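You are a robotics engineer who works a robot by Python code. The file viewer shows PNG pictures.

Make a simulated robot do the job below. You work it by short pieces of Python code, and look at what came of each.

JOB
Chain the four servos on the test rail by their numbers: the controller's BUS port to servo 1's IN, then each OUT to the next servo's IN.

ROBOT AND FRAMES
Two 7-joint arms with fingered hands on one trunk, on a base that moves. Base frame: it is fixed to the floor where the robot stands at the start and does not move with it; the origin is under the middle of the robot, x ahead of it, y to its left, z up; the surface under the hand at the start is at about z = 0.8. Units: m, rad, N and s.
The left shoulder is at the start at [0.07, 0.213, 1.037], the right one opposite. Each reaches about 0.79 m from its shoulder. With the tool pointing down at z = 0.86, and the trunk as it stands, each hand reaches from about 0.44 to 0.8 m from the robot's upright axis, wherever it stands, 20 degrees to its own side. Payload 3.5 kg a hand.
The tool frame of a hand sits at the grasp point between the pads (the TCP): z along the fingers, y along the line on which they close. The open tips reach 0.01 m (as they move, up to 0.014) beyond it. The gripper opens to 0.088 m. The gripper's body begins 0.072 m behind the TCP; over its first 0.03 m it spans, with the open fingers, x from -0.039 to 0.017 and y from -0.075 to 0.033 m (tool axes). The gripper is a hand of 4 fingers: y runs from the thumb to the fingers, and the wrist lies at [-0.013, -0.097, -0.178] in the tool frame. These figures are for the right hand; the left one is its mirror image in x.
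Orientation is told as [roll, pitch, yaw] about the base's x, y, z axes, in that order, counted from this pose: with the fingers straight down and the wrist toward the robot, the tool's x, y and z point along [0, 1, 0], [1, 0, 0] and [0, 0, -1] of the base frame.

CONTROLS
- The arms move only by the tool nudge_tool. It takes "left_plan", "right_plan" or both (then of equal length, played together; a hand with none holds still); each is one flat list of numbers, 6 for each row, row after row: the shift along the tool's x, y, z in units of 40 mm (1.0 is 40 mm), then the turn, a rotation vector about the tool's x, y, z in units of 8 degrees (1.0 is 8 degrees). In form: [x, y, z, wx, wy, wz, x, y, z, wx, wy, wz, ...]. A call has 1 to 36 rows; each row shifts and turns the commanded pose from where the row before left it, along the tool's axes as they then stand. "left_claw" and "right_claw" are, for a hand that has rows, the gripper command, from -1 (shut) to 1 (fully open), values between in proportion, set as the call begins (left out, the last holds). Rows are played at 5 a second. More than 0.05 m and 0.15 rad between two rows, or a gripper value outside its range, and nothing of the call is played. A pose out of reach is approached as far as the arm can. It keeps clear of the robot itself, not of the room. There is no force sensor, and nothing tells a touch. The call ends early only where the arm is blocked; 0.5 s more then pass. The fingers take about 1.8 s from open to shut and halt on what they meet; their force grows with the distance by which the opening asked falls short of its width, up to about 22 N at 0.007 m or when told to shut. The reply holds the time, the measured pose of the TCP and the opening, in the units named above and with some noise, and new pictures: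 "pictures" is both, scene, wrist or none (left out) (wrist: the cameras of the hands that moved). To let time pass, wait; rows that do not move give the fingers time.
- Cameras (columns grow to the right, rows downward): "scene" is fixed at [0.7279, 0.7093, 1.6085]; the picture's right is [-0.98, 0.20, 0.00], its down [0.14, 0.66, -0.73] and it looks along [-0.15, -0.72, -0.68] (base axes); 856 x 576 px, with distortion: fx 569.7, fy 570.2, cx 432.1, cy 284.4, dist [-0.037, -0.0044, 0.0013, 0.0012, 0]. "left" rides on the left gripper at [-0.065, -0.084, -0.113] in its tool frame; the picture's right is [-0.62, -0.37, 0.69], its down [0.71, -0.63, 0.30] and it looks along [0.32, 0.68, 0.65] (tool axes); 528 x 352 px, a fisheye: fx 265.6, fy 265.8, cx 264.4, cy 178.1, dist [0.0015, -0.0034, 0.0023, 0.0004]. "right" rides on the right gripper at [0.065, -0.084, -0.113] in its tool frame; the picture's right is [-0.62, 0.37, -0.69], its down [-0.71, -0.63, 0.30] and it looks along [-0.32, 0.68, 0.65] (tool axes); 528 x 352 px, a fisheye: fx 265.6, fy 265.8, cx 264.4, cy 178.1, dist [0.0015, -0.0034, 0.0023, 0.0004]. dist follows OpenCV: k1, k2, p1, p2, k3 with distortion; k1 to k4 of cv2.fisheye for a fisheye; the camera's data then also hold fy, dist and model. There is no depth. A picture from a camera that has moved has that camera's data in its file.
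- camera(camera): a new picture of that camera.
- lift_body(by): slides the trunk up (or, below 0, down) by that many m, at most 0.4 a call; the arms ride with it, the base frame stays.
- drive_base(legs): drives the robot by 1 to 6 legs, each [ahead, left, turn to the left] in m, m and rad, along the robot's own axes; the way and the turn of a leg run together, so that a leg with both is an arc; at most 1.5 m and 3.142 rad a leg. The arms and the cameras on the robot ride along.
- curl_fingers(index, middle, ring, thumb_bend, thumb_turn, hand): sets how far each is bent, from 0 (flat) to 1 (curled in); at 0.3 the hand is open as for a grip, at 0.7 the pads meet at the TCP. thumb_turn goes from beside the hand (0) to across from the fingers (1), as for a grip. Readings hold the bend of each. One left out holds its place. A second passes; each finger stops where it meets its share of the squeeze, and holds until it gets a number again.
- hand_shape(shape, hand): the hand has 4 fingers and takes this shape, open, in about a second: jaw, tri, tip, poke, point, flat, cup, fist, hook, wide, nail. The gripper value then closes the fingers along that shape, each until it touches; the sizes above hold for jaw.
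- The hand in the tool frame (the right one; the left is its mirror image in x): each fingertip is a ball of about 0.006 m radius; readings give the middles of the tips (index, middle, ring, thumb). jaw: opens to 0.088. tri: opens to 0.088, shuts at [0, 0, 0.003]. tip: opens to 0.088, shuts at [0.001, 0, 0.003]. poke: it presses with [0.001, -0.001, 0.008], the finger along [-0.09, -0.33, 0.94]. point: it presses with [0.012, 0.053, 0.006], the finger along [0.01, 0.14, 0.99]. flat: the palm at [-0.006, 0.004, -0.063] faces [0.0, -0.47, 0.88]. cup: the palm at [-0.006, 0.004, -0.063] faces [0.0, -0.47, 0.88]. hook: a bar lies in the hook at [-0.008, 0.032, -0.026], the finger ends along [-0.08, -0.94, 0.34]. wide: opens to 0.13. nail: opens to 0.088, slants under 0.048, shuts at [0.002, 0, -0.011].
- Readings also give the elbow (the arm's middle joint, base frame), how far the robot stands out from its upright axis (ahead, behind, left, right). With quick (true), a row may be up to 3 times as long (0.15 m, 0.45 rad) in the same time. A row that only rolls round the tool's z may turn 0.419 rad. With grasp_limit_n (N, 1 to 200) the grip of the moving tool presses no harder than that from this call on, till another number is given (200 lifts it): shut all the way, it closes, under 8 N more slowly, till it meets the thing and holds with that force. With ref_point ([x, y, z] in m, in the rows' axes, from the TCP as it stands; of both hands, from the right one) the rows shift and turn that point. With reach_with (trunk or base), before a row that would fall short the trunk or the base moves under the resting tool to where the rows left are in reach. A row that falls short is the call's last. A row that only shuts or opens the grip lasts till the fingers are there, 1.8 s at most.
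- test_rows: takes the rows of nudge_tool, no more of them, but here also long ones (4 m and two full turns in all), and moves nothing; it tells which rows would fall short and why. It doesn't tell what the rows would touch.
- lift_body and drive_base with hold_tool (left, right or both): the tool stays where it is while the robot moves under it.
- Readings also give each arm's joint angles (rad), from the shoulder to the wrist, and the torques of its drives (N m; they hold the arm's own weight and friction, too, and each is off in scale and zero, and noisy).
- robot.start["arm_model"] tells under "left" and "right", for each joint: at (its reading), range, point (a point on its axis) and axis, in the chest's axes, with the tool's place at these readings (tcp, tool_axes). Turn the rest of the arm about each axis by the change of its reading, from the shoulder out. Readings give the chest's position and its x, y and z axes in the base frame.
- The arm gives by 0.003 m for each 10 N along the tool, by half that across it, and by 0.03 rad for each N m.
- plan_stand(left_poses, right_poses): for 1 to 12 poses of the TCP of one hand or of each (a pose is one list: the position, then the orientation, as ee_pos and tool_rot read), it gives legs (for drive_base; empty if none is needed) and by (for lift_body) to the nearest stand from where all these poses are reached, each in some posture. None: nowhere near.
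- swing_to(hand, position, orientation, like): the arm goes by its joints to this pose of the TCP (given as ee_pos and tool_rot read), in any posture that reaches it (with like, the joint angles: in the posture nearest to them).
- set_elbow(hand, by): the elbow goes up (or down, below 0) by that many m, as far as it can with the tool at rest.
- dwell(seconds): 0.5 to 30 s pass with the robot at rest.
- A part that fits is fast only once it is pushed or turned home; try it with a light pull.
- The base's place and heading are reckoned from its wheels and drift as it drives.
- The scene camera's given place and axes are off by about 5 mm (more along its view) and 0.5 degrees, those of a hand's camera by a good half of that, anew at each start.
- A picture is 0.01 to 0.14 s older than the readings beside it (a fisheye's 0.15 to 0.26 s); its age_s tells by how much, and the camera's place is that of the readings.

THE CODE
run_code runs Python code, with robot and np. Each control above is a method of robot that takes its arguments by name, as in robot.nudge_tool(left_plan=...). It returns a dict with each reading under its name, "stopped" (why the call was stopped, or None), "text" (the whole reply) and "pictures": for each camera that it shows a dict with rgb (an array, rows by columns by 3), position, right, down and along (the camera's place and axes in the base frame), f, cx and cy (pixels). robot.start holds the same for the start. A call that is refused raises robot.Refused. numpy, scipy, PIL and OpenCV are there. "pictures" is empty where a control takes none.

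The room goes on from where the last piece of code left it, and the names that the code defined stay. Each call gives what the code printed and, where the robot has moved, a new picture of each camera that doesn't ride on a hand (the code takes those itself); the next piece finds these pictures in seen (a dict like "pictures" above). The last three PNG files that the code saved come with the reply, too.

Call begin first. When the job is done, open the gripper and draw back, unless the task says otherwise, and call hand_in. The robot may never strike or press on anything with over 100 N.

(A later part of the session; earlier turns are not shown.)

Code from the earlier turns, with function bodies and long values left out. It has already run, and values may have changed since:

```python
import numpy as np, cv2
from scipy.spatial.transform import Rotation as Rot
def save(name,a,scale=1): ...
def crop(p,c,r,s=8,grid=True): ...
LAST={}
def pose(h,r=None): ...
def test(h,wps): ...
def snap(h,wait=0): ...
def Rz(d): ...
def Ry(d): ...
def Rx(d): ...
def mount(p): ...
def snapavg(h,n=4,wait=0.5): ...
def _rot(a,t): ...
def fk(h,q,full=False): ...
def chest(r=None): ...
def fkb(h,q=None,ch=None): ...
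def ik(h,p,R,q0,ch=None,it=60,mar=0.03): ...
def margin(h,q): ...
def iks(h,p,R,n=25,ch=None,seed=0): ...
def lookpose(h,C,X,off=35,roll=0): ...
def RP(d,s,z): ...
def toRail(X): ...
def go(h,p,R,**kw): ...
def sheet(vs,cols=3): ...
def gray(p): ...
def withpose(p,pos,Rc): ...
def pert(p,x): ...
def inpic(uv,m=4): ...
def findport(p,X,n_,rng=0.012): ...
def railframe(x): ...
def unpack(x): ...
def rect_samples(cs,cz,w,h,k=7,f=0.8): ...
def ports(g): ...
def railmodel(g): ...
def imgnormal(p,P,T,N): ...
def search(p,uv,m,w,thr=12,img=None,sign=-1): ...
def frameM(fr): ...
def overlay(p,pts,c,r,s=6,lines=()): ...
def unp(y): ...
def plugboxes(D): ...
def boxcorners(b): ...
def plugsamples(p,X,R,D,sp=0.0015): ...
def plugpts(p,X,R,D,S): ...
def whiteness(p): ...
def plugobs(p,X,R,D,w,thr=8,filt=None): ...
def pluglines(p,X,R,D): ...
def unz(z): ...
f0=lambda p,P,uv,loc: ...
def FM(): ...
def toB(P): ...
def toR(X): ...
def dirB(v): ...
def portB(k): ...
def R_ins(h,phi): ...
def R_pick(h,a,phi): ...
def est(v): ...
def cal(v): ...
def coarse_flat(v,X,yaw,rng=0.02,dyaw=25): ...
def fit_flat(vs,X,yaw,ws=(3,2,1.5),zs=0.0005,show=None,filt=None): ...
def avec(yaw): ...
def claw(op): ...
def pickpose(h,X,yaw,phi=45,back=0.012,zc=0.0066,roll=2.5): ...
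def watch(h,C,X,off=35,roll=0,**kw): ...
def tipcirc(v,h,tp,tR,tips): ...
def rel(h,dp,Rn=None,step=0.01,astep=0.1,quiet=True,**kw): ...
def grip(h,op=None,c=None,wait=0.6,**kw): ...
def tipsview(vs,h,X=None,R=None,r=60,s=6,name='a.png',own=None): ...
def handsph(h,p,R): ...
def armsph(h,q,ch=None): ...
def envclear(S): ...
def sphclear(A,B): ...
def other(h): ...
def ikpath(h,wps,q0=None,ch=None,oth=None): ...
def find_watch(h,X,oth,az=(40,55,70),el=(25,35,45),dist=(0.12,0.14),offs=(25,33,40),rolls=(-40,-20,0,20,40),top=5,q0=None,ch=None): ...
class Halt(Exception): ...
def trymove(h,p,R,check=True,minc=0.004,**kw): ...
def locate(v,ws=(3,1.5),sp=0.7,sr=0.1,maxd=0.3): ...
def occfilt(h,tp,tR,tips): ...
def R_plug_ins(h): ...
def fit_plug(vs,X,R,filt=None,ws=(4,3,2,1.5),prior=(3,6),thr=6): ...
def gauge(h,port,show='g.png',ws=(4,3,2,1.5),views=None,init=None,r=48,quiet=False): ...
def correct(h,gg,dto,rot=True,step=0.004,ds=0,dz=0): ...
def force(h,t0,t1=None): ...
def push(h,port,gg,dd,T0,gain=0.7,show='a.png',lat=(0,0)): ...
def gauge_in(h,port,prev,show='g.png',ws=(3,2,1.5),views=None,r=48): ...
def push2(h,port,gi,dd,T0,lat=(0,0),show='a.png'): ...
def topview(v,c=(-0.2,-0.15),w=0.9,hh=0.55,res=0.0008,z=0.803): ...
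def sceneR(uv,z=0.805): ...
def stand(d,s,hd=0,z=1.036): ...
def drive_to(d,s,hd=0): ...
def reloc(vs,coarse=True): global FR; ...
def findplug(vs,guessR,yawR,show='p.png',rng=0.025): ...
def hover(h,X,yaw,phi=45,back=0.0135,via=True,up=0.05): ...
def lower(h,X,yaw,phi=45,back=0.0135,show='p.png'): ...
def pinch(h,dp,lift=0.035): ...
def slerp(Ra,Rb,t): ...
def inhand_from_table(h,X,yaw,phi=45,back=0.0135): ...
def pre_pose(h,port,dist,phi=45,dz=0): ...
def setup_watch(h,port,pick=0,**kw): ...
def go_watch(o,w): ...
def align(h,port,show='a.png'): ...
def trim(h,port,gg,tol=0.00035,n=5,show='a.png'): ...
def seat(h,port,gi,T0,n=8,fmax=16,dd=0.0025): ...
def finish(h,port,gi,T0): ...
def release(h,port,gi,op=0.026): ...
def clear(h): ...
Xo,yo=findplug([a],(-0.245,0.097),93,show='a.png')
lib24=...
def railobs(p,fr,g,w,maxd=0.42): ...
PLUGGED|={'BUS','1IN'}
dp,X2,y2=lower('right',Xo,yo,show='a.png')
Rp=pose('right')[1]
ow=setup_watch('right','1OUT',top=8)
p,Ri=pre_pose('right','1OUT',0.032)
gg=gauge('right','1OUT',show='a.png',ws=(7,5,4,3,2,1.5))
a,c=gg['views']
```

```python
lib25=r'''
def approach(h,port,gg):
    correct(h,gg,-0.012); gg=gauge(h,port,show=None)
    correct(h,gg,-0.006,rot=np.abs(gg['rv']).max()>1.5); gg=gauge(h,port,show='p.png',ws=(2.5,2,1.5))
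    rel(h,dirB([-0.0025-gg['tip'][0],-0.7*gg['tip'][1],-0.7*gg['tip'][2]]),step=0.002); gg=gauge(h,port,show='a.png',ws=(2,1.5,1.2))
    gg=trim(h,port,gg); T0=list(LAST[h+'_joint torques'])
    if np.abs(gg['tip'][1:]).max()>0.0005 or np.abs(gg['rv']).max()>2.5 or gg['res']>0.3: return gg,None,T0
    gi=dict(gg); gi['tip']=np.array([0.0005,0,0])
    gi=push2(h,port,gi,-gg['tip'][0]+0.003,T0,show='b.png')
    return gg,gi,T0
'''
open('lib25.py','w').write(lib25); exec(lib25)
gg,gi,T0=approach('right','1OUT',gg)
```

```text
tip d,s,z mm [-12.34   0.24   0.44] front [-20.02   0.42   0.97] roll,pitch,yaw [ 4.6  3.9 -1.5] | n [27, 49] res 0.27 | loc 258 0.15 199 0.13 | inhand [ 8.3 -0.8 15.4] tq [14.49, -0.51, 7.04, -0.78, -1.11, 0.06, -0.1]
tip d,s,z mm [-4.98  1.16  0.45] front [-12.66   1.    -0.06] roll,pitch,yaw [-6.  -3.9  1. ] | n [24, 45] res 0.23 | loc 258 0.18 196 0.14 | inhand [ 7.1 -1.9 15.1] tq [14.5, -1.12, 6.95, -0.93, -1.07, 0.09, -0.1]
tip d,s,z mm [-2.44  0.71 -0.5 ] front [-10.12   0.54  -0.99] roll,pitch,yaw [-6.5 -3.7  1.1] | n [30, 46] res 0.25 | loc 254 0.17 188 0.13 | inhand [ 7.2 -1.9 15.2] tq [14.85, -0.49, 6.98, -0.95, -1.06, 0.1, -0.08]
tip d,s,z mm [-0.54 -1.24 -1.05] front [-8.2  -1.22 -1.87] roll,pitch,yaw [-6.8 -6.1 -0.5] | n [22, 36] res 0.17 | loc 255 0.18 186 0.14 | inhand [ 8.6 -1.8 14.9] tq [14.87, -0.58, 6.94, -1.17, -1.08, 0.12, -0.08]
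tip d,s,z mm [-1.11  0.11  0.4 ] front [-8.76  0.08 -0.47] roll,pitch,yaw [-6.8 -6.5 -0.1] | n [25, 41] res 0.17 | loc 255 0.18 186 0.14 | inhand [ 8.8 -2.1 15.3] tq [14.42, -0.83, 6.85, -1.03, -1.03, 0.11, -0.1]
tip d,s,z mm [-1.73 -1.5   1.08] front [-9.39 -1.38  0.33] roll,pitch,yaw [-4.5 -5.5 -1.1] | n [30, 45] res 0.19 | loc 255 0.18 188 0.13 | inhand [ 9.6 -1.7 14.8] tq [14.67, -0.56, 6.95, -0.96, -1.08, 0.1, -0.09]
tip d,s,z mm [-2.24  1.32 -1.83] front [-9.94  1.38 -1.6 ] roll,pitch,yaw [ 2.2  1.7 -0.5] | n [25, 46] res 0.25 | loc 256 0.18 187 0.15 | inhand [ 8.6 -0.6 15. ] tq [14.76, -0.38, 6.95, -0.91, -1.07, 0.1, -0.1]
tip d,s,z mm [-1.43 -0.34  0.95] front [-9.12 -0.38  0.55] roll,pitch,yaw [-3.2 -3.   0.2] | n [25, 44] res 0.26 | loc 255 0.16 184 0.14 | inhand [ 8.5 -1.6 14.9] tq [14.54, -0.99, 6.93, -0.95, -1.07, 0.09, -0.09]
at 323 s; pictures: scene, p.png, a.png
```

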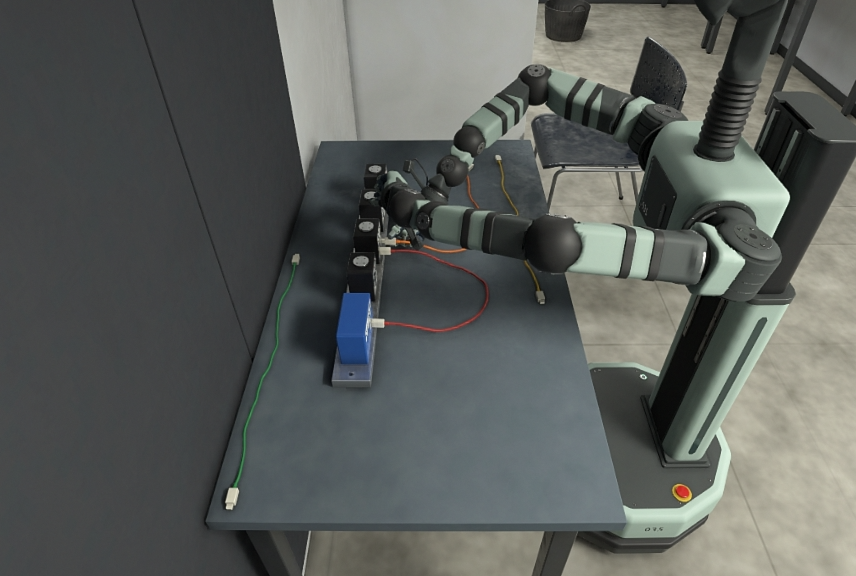

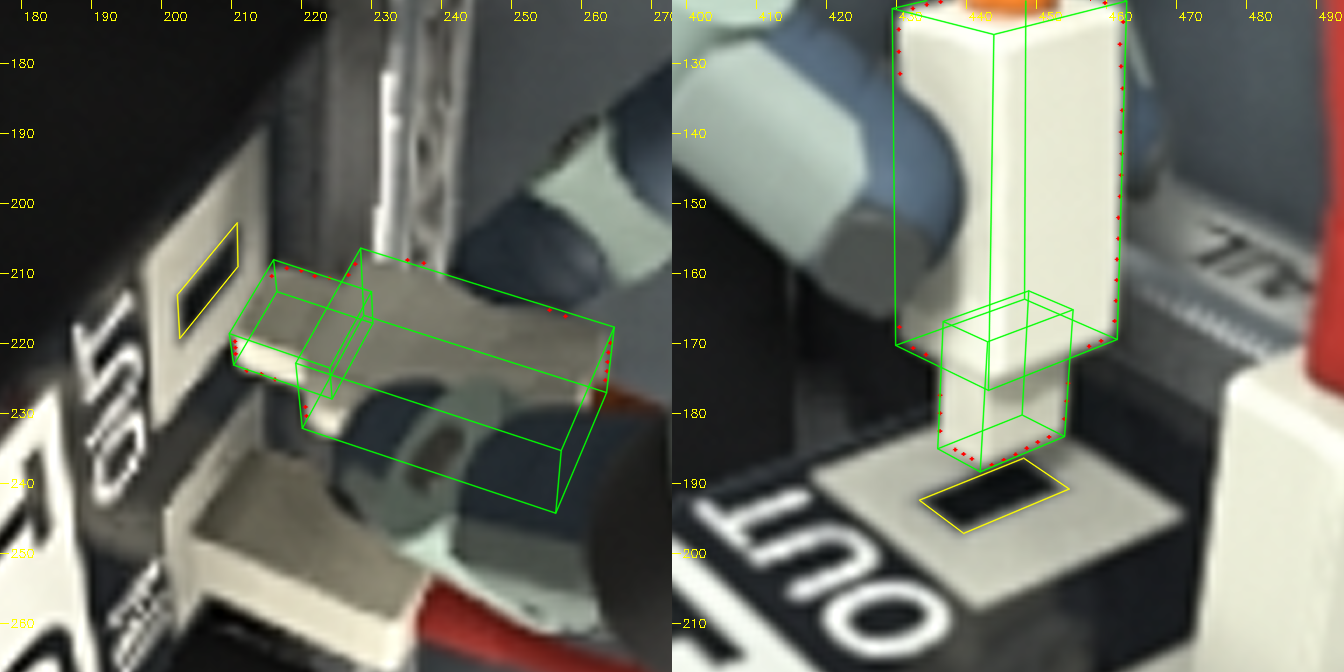

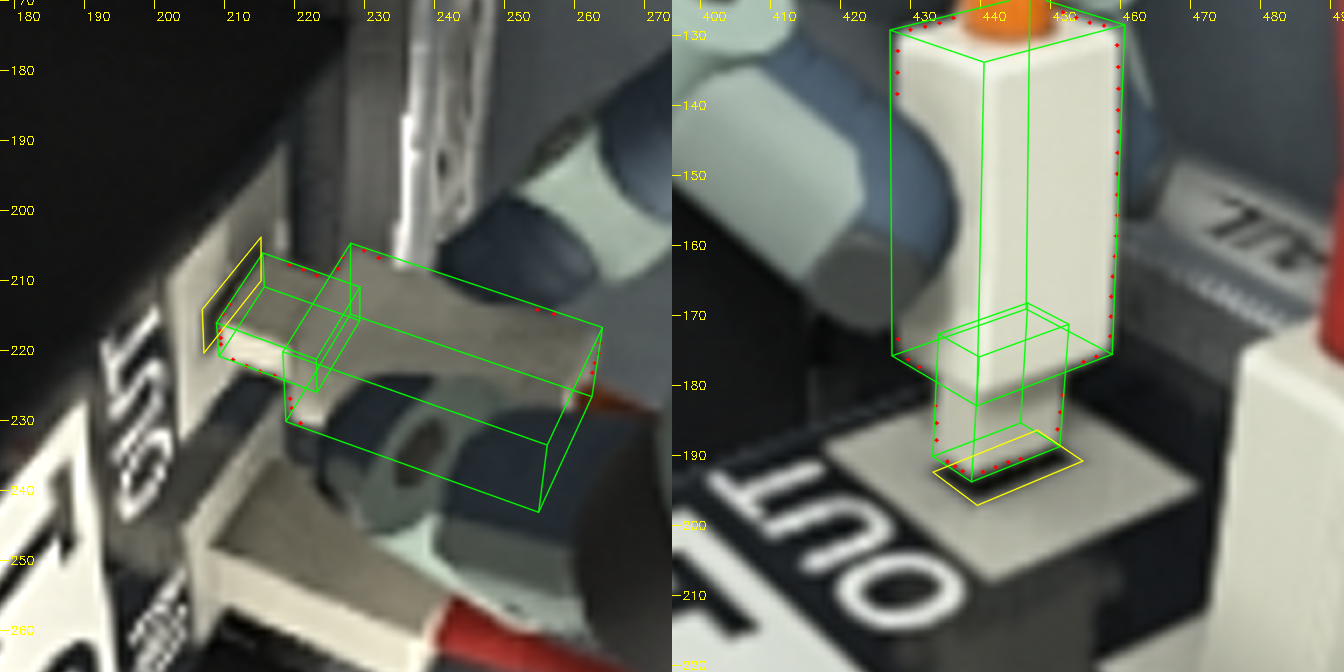

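```python
rel('right',dirB([-0.004,0,0]),step=0.002)
fr_=[]
for i in range(6):
    c=snap('left',0.5); a=snap('right'); fr_.append((a,c)); print(LAST['right_opening'],LAST['right_fingertips'][0],LAST['right_fingertips'][3],LAST['right_bend'],LAST['right_joint torques'])
save('a.png',np.vstack([np.hstack([crop(c,(445,155),40,3) for a,c in fr_]),np.hstack([crop(a,(238,220),40,3) for a,c in fr_])]))
print([round(float(np.abs(gray(fr_[i][1])[115:195,420:470]-gray(fr_[0][1])[115:195,420:470]).mean()),1) for i in range(6)])
```

```text
0.0096 [0.0018, 0.0085, 0.0044] [0.0013, -0.0122, 0.0028] [0.66, 1.0, 1.0, 0.63, 1.0] [14.48, -0.5, 6.94, -0.97, -1.08, 0.09, -0.09]
0.0096 [0.0018, 0.0085, 0.0044] [0.0013, -0.0122, 0.0028] [0.66, 1.0, 1.0, 0.63, 1.0] [14.52, -0.65, 6.99, -0.92, -1.06, 0.09, -0.11]
0.0096 [0.0018, 0.0085, 0.0044] [0.0013, -0.0122, 0.0028] [0.66, 1.0, 1.0, 0.63, 1.0] [14.56, -0.64, 6.98, -0.93, -1.08, 0.09, -0.09]
0.0096 [0.0018, 0.0085, 0.0044] [0.0013, -0.0122, 0.0028] [0.66, 1.0, 1.0, 0.63, 1.0] [14.55, -0.6, 7.0, -0.95, -1.07, 0.08, -0.09]
0.0096 [0.0018, 0.0085, 0.0044] [0.0013, -0.0122, 0.0028] [0.66, 1.0, 1.0, 0.63, 1.0] [14.59, -0.53, 6.93, -0.91, -1.07, 0.09, -0.1]
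0.0096 [0.0018, 0.0085, 0.0044] [0.0028, -0.0135, 0.0015] [0.66, 1.0, 1.0, 0.63, 1.0] [14.56, -0.65, 6.93, -0.96, -1.07, 0.08, -0.1]
[0.0, 7.2, 5.9, 4.5, 2.3, 16.2]
at 327 s; pictures: scene, a.png
```

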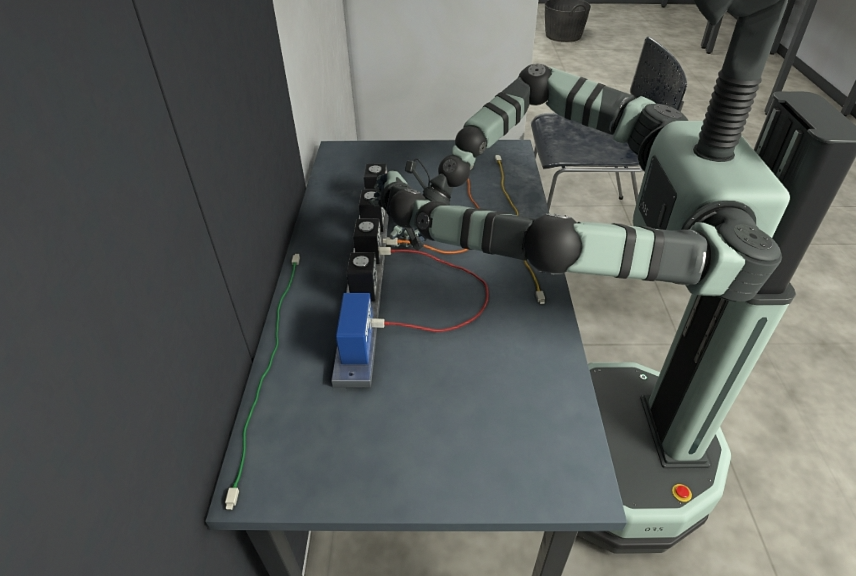

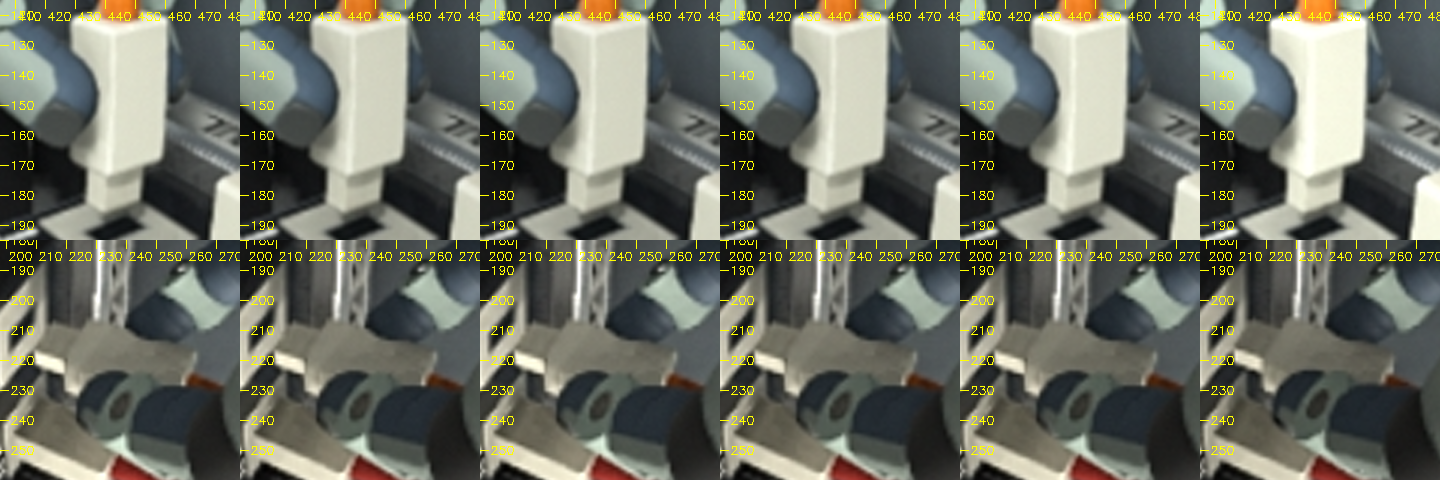

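```python
for a,c in fr_:
    a['tips']=LAST['right_fingertips']
    gg=gauge('right','1OUT',views=(a,c),show='a.png',ws=(4,3,2,1.5))
```

```text
tip d,s,z mm [-5.99  0.56  1.56] front [-13.67   0.52   0.98] roll,pitch,yaw [-5.1 -4.3  0.1] | n [24, 47] res 0.23 | loc 260 0.19 196 0.14 | inhand [ 8.4 -1.8 14.9] tq [14.56, -0.65, 6.93, -0.96, -1.07, 0.08, -0.1]
tip d,s,z mm [-6.    0.51  1.53] front [-13.68   0.5    0.96] roll,pitch,yaw [-5.1 -4.3 -0.1] | n [25, 47] res 0.24 | loc 258 0.19 196 0.14 | inhand [ 8.4 -1.8 14.9] tq [14.56, -0.65, 6.93, -0.96, -1.07, 0.08, -0.1]
tip d,s,z mm [-6.01  0.54  1.53] front [-13.69   0.52   0.94] roll,pitch,yaw [-5.2 -4.4 -0.1] | n [25, 47] res 0.26 | loc 259 0.19 196 0.14 | inhand [ 8.4 -1.8 14.9] tq [14.56, -0.65, 6.93, -0.96, -1.07, 0.08, -0.1]
tip d,s,z mm [-6.01  0.55  1.52] front [-13.69   0.54   0.94] roll,pitch,yaw [-5.2 -4.3 -0.1] | n [25, 47] res 0.24 | loc 259 0.18 196 0.14 | inhand [ 8.4 -1.8 14.9] tq [14.56, -0.65, 6.93, -0.96, -1.07, 0.08, -0.1]
tip d,s,z mm [-6.    0.54  1.52] front [-13.68   0.52   0.94] roll,pitch,yaw [-5.1 -4.3 -0.1] | n [24, 47] res 0.26 | loc 259 0.19 196 0.14 | inhand [ 8.4 -1.8 14.9] tq [14.56, -0.65, 6.93, -0.96, -1.07, 0.08, -0.1]
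tip d,s,z mm [-5.65  0.18  1.28] front [-13.34   0.26   0.85] roll,pitch,yaw [-4.7 -3.2 -0.8] | n [23, 48] res 0.25 | loc 258 0.19 196 0.15 | inhand [ 8.8 -1.7 14.9] tq [14.56, -0.65, 6.93, -0.96, -1.07, 0.08, -0.1]
at 327 s; pictures: a.png
```

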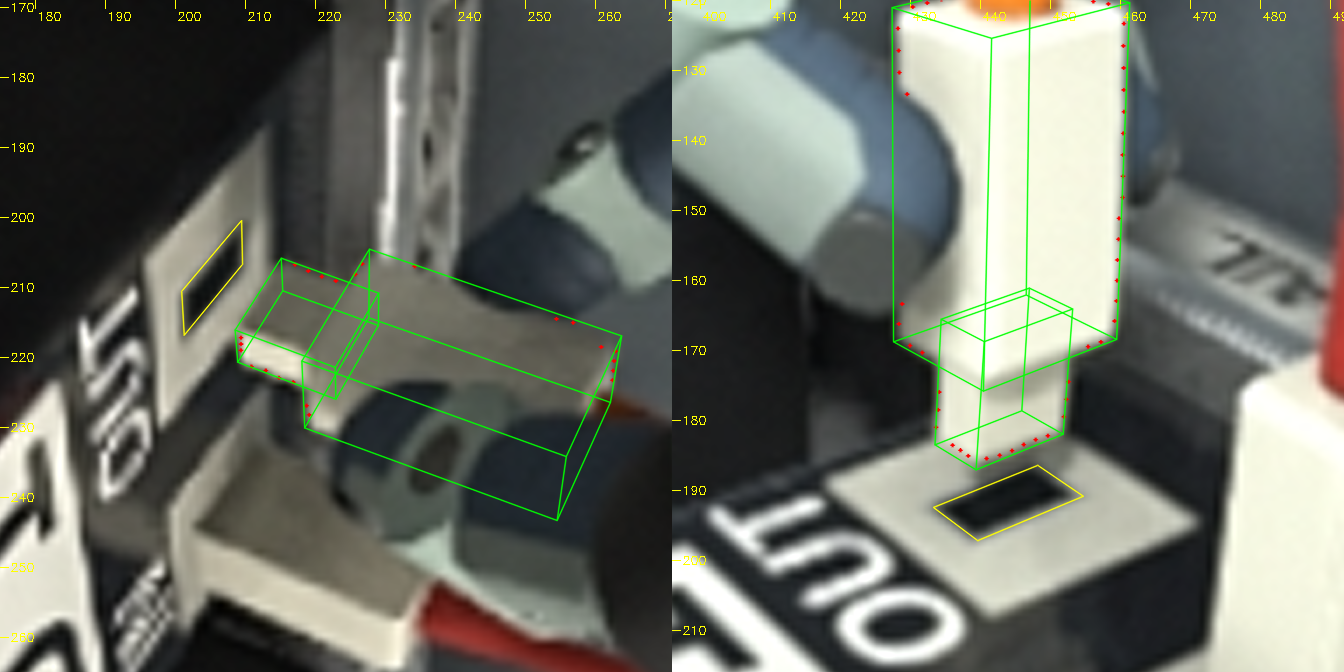

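```python
for i in range(14):
    c=snap('left',0.7); a=snap('right'); a['tips']=LAST['right_fingertips']
    gg=gauge('right','1OUT',views=(a,c),show=None,ws=(4,2.5,1.5),quiet=True)
    print(LAST['clock'],np.round(gg['tip']*1e3,2),gg['rv'].round(1),LAST['right_opening'],LAST['right_fingertips'][0],LAST['right_fingertips'][3],LAST['right_bend'])
```

```text
328.2 [-5.55  0.23  1.14] [-5.2 -2.3 -0.3] 0.0095 [0.0018, 0.0085, 0.0044] [0.0033, -0.0132, 0.0018] [0.67, 1.0, 1.0, 0.63, 1.0]
328.9 [-5.56  0.24  1.13] [-5.2 -2.4 -0.3] 0.0095 [0.0018, 0.0085, 0.0044] [0.0033, -0.0132, 0.0018] [0.67, 1.0, 1.0, 0.63, 1.0]
329.6 [-5.58  0.26  1.11] [-5.6 -2.3 -0.2] 0.0095 [0.0018, 0.0085, 0.0044] [0.0033, -0.0132, 0.0018] [0.67, 1.0, 1.0, 0.63, 1.0]
330.3 [-5.56  0.23  1.14] [-5.2 -2.4 -0.3] 0.0095 [0.0018, 0.0085, 0.0044] [0.0033, -0.0132, 0.0018] [0.67, 1.0, 1.0, 0.63, 1.0]
331.0 [-5.75  0.53  1.46] [-6.1 -3.2 -0.2] 0.0095 [0.0018, 0.0085, 0.0044] [0.0023, -0.0126, 0.0023] [0.67, 1.0, 1.0, 0.63, 1.0]
331.9 [-5.82  0.63  1.52] [-6.5 -3.5 -0.1] 0.0095 [0.0014, 0.0082, 0.0045] [0.0023, -0.0126, 0.0023] [0.67, 1.0, 1.0, 0.63, 1.0]
332.6 [-5.81  0.6   1.54] [-6.3 -3.4 -0.2] 0.0095 [0.0014, 0.0082, 0.0045] [0.0023, -0.0126, 0.0023] [0.67, 1.0, 1.0, 0.63, 1.0]
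333.3 [-5.81  0.6   1.53] [-6.2 -3.6 -0. ] 0.0095 [0.0014, 0.0082, 0.0045] [0.0023, -0.0126, 0.0023] [0.67, 1.0, 1.0, 0.63, 1.0]
334.0 [-5.8   0.61  1.54] [-6.3 -3.6 -0. ] 0.0095 [0.0014, 0.0082, 0.0045] [0.0023, -0.0126, 0.0023] [0.67, 1.0, 1.0, 0.63, 1.0]
334.7 [-5.58  0.08  1.08] [-4.8 -2.4 -1.2] 0.009 [0.0021, 0.0089, 0.0033] [0.0023, -0.0126, 0.0023] [0.67, 1.0, 1.0, 0.64, 1.0]
335.8 [-5.42  0.29  0.71] [-6.1 -1.3 -0.5] 0.0085 [0.0021, 0.0089, 0.0033] [0.0029, -0.0133, 0.0016] [0.67, 1.0, 1.0, 0.64, 1.0]
336.5 [-5.43  0.29  0.7 ] [-6.  -1.2 -0.5] 0.0085 [0.0021, 0.0089, 0.0033] [0.0029, -0.0133, 0.0016] [0.67, 1.0, 1.0, 0.64, 1.0]
337.2 [-5.42  0.29  0.69] [-6.3 -1.2 -0.5] 0.0085 [0.0021, 0.0089, 0.0033] [0.0029, -0.0133, 0.0016] [0.67, 1.0, 1.0, 0.64, 1.0]
337.9 [-5.42  0.27  0.68] [-6.5 -1.2 -0.6] 0.0085 [0.0021, 0.0089, 0.0033] [0.0029, -0.0133, 0.0016] [0.67, 1.0, 1.0, 0.64, 1.0]
at 338 s; pictures: scene
```

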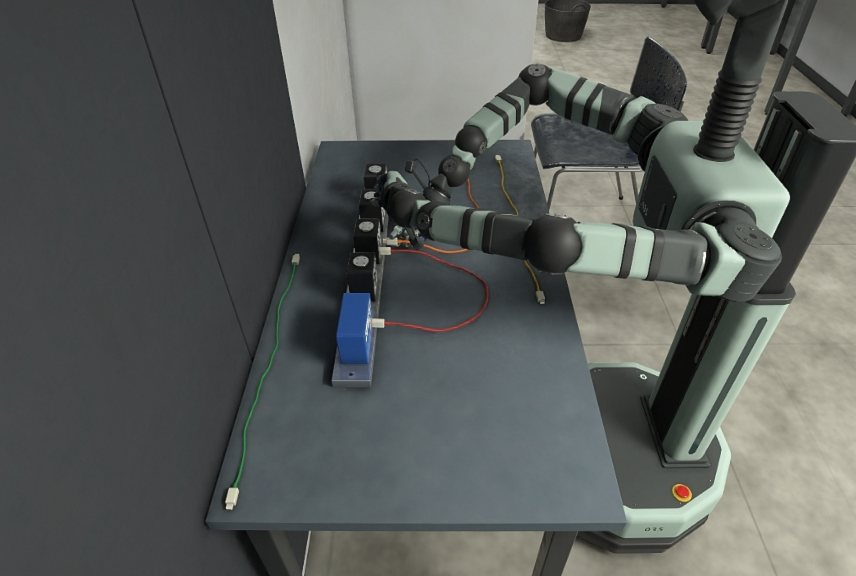

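```python
gg=gauge('right','1OUT',show=None)
correct('right',gg,-0.005); gg=gauge('right','1OUT',show=None)
gg=gauge('right','1OUT',show='a.png')
print(np.degrees(Rot.from_matrix(pose('right')[1]@Ri.T).as_rotvec())@FM()[1])
```

```text
tip d,s,z mm [-5.44  0.3   0.66] front [-13.13   0.36   0.51] roll,pitch,yaw [-6.7 -1.1 -0.5] | n [25, 47] res 0.27 | loc 259 0.18 195 0.13 | inhand [ 8.9 -1.3 15.2] tq [14.55, -0.58, 6.92, -0.9, -1.08, 0.09, -0.09]
tip d,s,z mm [-6.97 -1.22  0.06] front [-14.66  -1.14  -0.34] roll,pitch,yaw [ 0.3 -2.9 -0.6] | n [23, 48] res 0.27 | loc 255 0.17 196 0.13 | inhand [ 8.1 -2.  15.2] tq [14.51, -0.36, 6.99, -0.63, -1.14, 0.06, -0.1]
tip d,s,z mm [-6.96 -1.25  0.07] front [-14.65  -1.16  -0.33] roll,pitch,yaw [-0.5 -3.  -0.7] | n [22, 49] res 0.30 | loc 255 0.17 196 0.13 | inhand [ 8.5 -2.  15.4] tq [14.5, -0.57, 7.03, -0.61, -1.15, 0.03, -0.1]
[-0.6305  0.2435  2.1573]
at 341 s; pictures: scene, a.png
```

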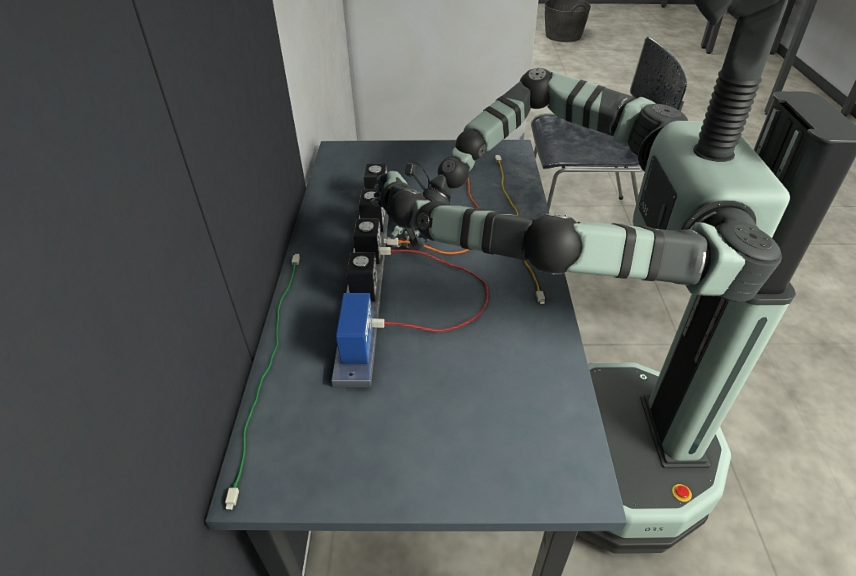

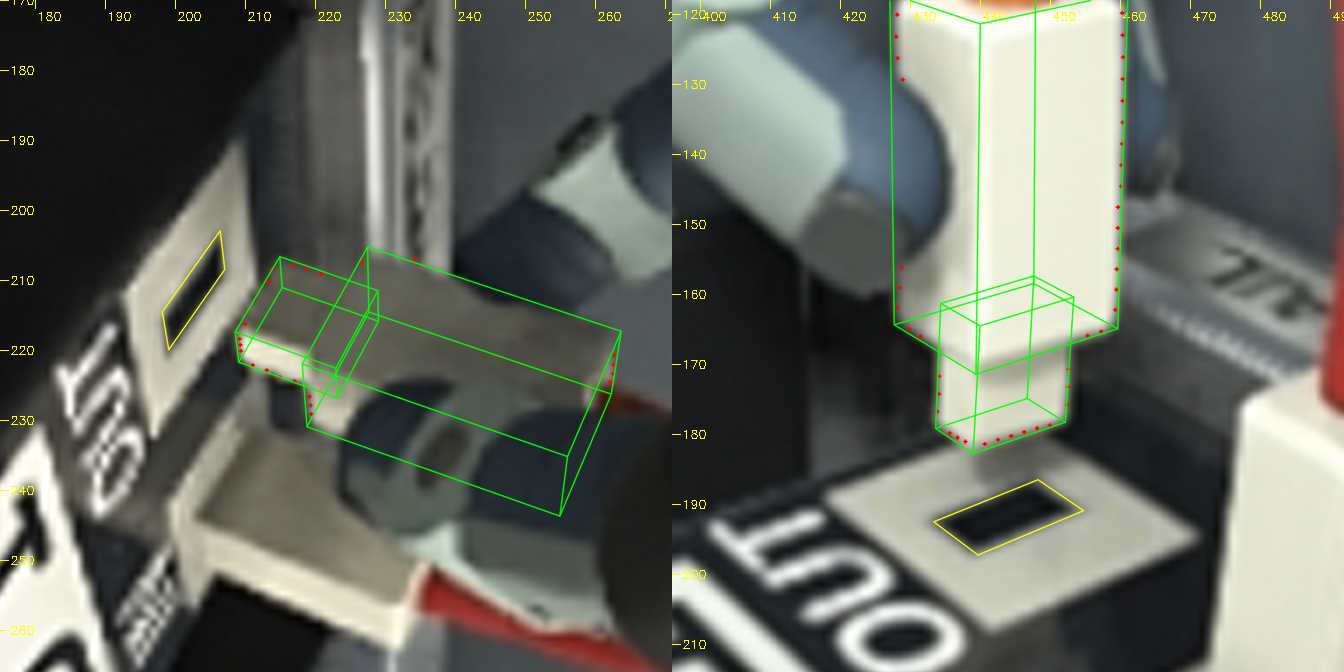

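```python
gg['rv']=np.array([0,gg['rv'][1],0])
correct('right',gg,-0.004); gg=gauge('right','1OUT',show=None)
gg=trim('right','1OUT',gg,tol=0.0005,n=4)
T0=list(LAST['right_joint torques'])
if np.abs(gg['tip'][1:]).max()<0.00055 and np.abs(gg['rv']).max()<3:
    gi=dict(gg); gi['tip']=np.array([0.0005,0,0])
    gi=push2('right','1OUT',gi,-gg['tip'][0]+0.003,T0,show='b.png')
```

```text
tip d,s,z mm [-2.72  0.89 -0.01] front [-10.42   0.89  -0.01] roll,pitch,yaw [ 1.2  0.  -0. ] | n [20, 48] res 0.21 | loc 218 0.18 187 0.14 | inhand [ 8.5 -2.1 15.5] tq [14.27, 0.0, 6.97, -0.77, -1.16, 0.04, -0.09]
tip d,s,z mm [-1.65  0.68 -0.42] front [-9.34  0.78 -0.4 ] roll,pitch,yaw [ 2.8  0.1 -0.7] | n [24, 47] res 0.18 | loc 213 0.18 184 0.14 | inhand [ 8.7 -1.9 15.3] tq [14.76, -0.35, 7.01, -0.76, -1.13, 0.03, -0.08]
tip d,s,z mm [-1.14 -0.85 -0.61] front [-8.83 -0.81 -0.37] roll,pitch,yaw [ 3.2  1.8 -0.3] | n [15, 38] res 0.23 | loc 210 0.19 183 0.15 | inhand [ 8.8 -1.8 15.3] tq [14.74, -0.69, 6.97, -0.78, -1.13, 0.03, -0.1]
tip d,s,z mm [-2.1  -0.72  0.46] front [-9.79 -0.6   0.78] roll,pitch,yaw [ 4.2  2.3 -1. ] | n [24, 48] res 0.23 | loc 213 0.17 186 0.15 | inhand [ 8.8 -1.8 15.3] tq [14.58, -0.62, 6.99, -0.84, -1.13, 0.02, -0.1]
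tip d,s,z mm [-1.98 -0.5   0.4 ] front [-9.67 -0.41  0.72] roll,pitch,yaw [ 3.9  2.3 -0.7] | n [27, 47] res 0.20 | loc 213 0.17 185 0.15 | inhand [ 8.9 -1.9 15.4] tq [14.73, -0.67, 6.98, -0.83, -1.13, 0.02, -0.1]
at 347 s; pictures: scene, a.png
```

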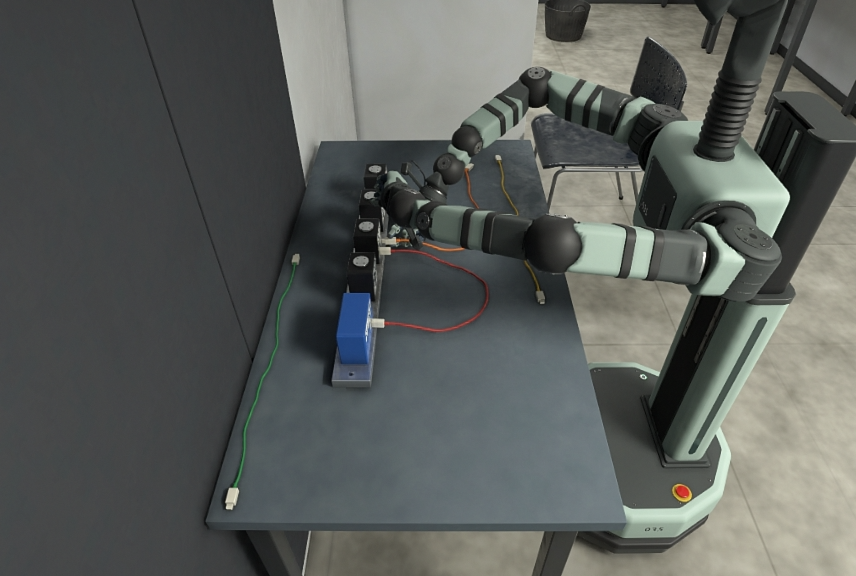

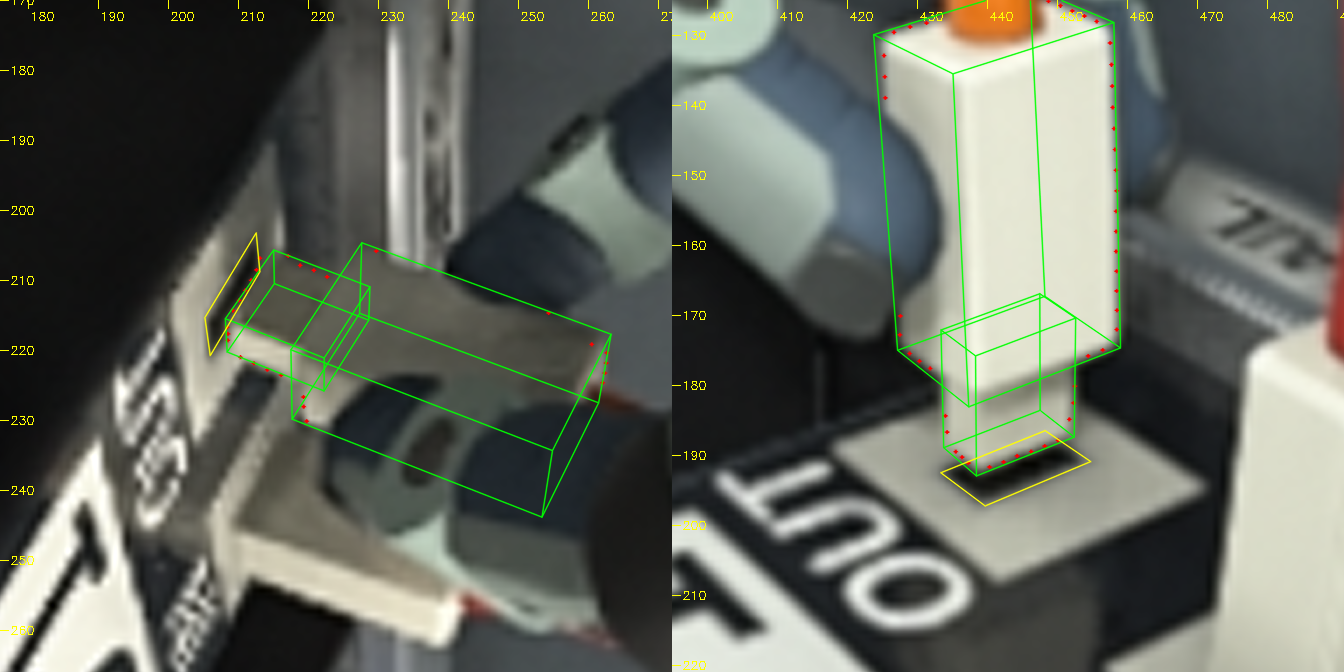

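```python
gi=dict(gg); gi['tip']=np.array([0.0005,0,0])
gi=push2('right','1OUT',gi,0.005,T0,lat=(0.0003,-0.0002),show='b.png')
```

```text
gap mm 6.03 s,z [-0.1   0.08] roll,pitch,yaw [ 1.6 -0.9  0.9] | n 33 score 27 | loc 170 0.16 | inhand [ 8.3 -1.8 14.3] tq [14.72, -0.46, 6.85, -1.59, -1.18, 0.34, -0.04]
   force [ 2.4  0.2 -0.8] tips [0.0014, 0.0098, 0.0039] [0.0021, -0.0111, 0.0021]
at 349 s; pictures: scene, b.png
```

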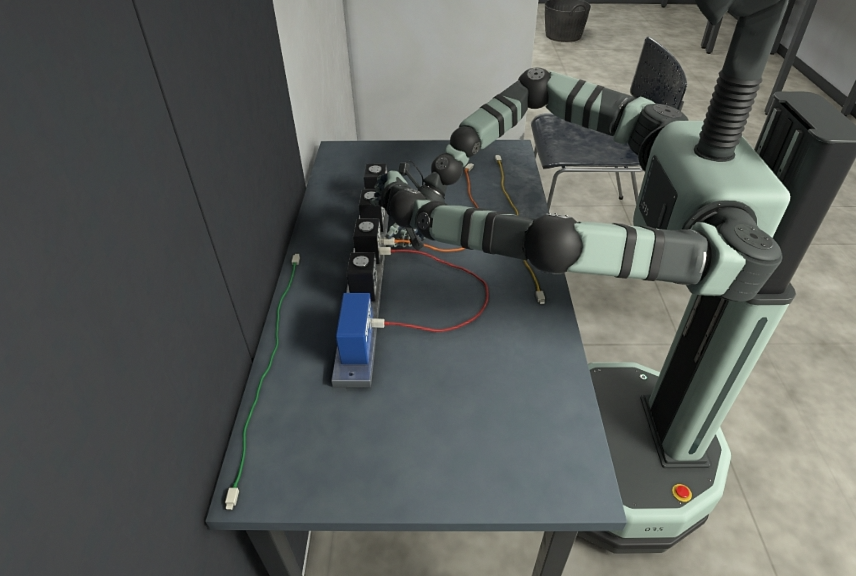

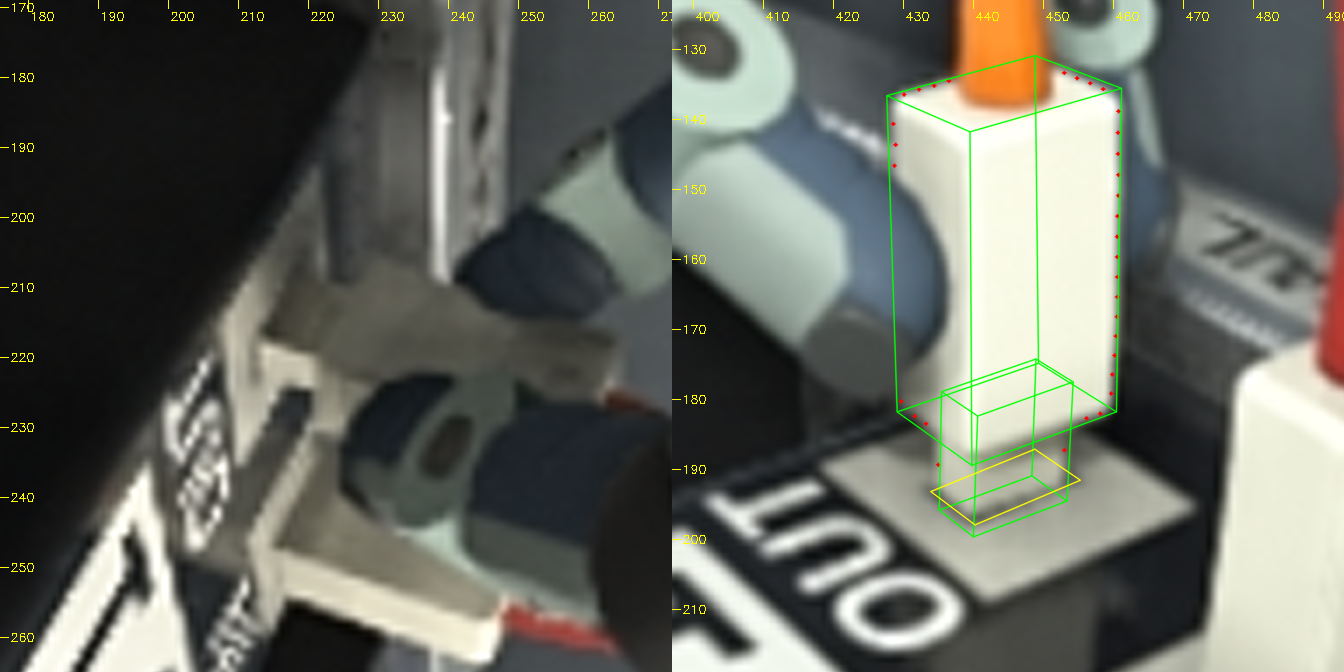

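```python
gi=seat('right','1OUT',gi,T0)
```

```text
gap mm 6.01 s,z [-0.1   0.06] roll,pitch,yaw [ 0.7 -1.6  2.3] | n 33 score 28 | loc 169 0.15 | inhand [ 7.8 -1.6 14.6] tq [14.94, -0.42, 7.14, -2.67, -1.39, 0.74, 0.02]
   force [ 5.7  0.8 -1.3] tips [0.0014, 0.0098, 0.0039] [0.0008, -0.0112, 0.0028]
gap mm 5.02 s,z [-0.04  0.  ] roll,pitch,yaw [ 0.3 -2.2 -0.8] | n 32 score 27 | loc 168 0.13 | inhand [ 7.9 -1.9 13. ] tq [15.56, -0.48, 7.55, -3.33, -1.71, 0.99, 0.02]
   force [ 7.8  1.4 -1. ] tips [0.0014, 0.0098, 0.0039] [0.0008, -0.0113, 0.0008]
gap mm 4.26 s,z [-0.02 -0.02] roll,pitch,yaw [-0.2 -2.  -2.1] | n 29 score 27 | loc 164 0.16 | inhand [ 7.8 -2.  13.3] tq [16.43, -0.54, 8.18, -3.93, -2.08, 1.22, 0.03]
   force [ 9.5  1.8 -0.2] tips [0.0014, 0.0098, 0.0039] [-0.0005, -0.0105, 0.0013]
gap mm 0.32 s,z [-0.07  0.06] roll,pitch,yaw [ 0.3 -2.8  1.8] | n 27 score 23 | loc 148 0.12 | inhand [ 7.1 -1.6 14.4] tq [16.42, -0.24, 7.88, -3.36, -1.85, 1.01, 0.01]
   force [7.  0.6 0.3] tips [0.0014, 0.0098, 0.0039] [0.001, -0.0113, 0.0011]
at 355 s; pictures: scene, a.png
```

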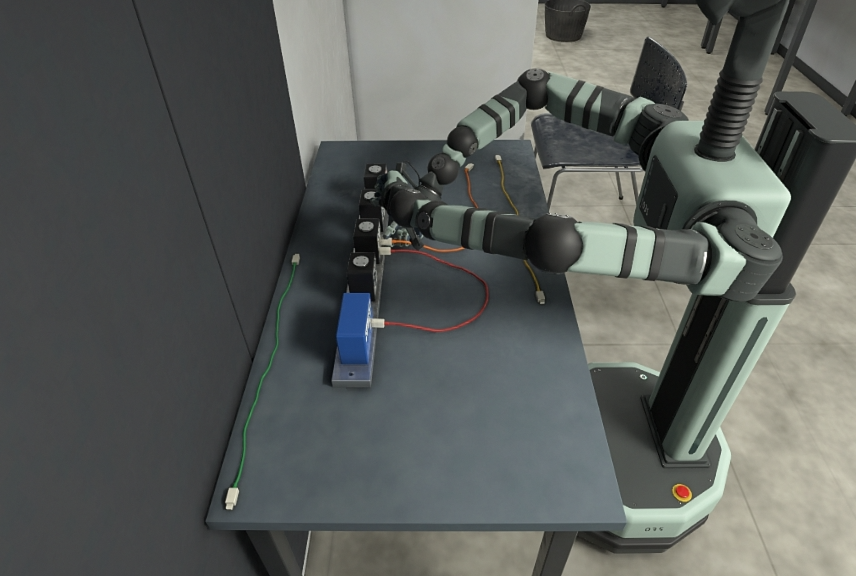

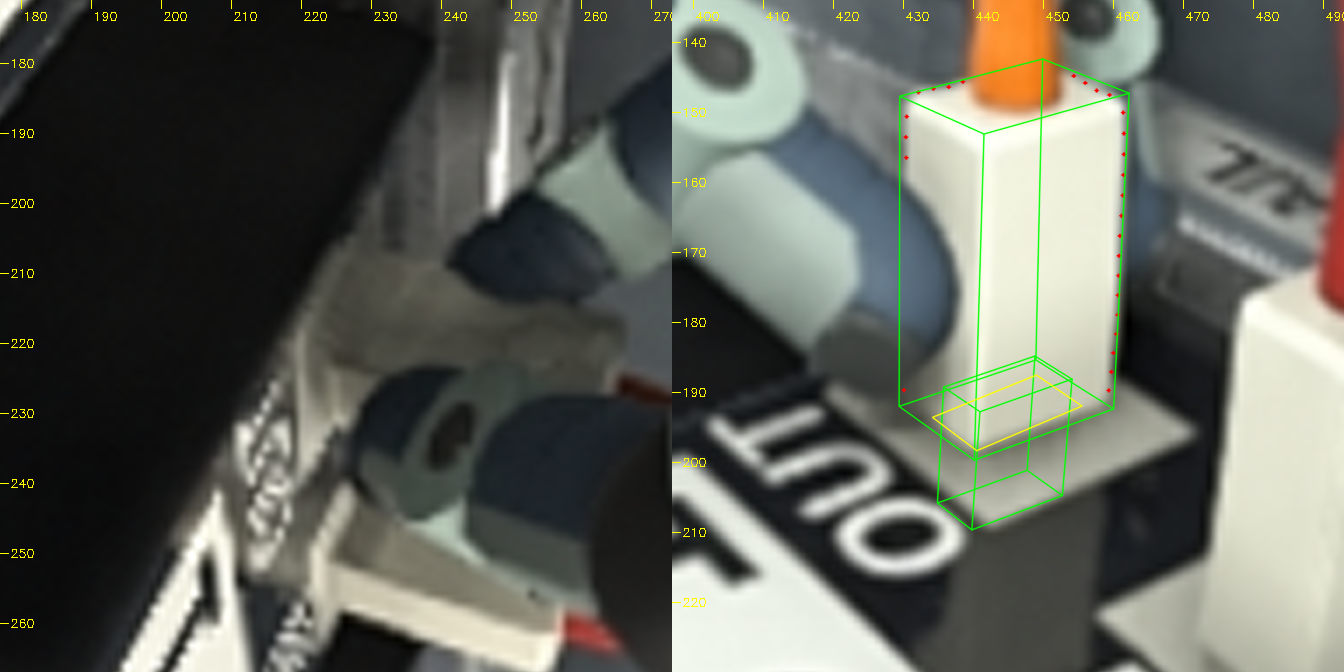

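```python
gi=finish('right','1OUT',gi,T0)
if gi['gap']<0.0008:
    gi=release('right','1OUT',gi); PLUGGED.add('1OUT')
```

```text
gap mm -0.45 s,z [-0.06  0.06] roll,pitch,yaw [ 1.5 -0.7  1.8] | n 24 score 20 | loc 145 0.14 | inhand [ 7.7 -1.3 14.2] tq [16.54, -0.46, 8.02, -3.98, -2.03, 1.24, 0.03]
   force [ 9.4  1.5 -0.2] tips [0.0014, 0.0098, 0.0039] [0.0019, -0.0114, 0.0012]
gap mm -0.48 s,z [-0.09  0.09] roll,pitch,yaw [ 0.7 -0.7  2.3] | n 24 score 21 | loc 148 0.15 | inhand [ 8.3 -2.  14.8] tq [16.11, -0.03, 7.94, -2.06, -1.74, 0.46, -0.05]
   force [ 2.3 -0.4  2. ] tips [0.0014, 0.0098, 0.0039] [0.0017, -0.0113, 0.0023]
gap mm -0.41 s,z [-0.1   0.11] roll,pitch,yaw [0.6 0.3 2.3] | n 23 score 21 | loc 152 0.15 | inhand [ 8.2 -1.6 15.7] tq [16.58, -0.46, 8.26, -0.8, -1.72, -0.04, -0.12]
   force [-1.6 -0.7  3.4] tips [0.0014, 0.0098, 0.0039] [0.0017, -0.0113, 0.0023]
gap mm -0.38 s,z [-0.11  0.12] roll,pitch,yaw [1.5 0.7 2.2] | n 24 score 22 | loc 148 0.16 | inhand [ 8.4 -0.7 14.5] tq [17.16, -1.16, 8.55, -2.51, -1.96, 0.45, -0.04]
   force [3.4 0.8 2. ] tips [0.0014, 0.0098, 0.0039] [0.0013, -0.0117, 0.0018]
gap mm -0.24 s,z [-0.16  0.2 ] roll,pitch,yaw [-0.2  0.6  0.5] | n 36 score 31 | loc 150 0.13 | inhand [-2.8 28.2 42.9] tq [14.37, -0.85, 6.97, -1.08, -1.14, 0.03, -0.09]
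at 366 s; pictures: scene, a.png, b.png
```

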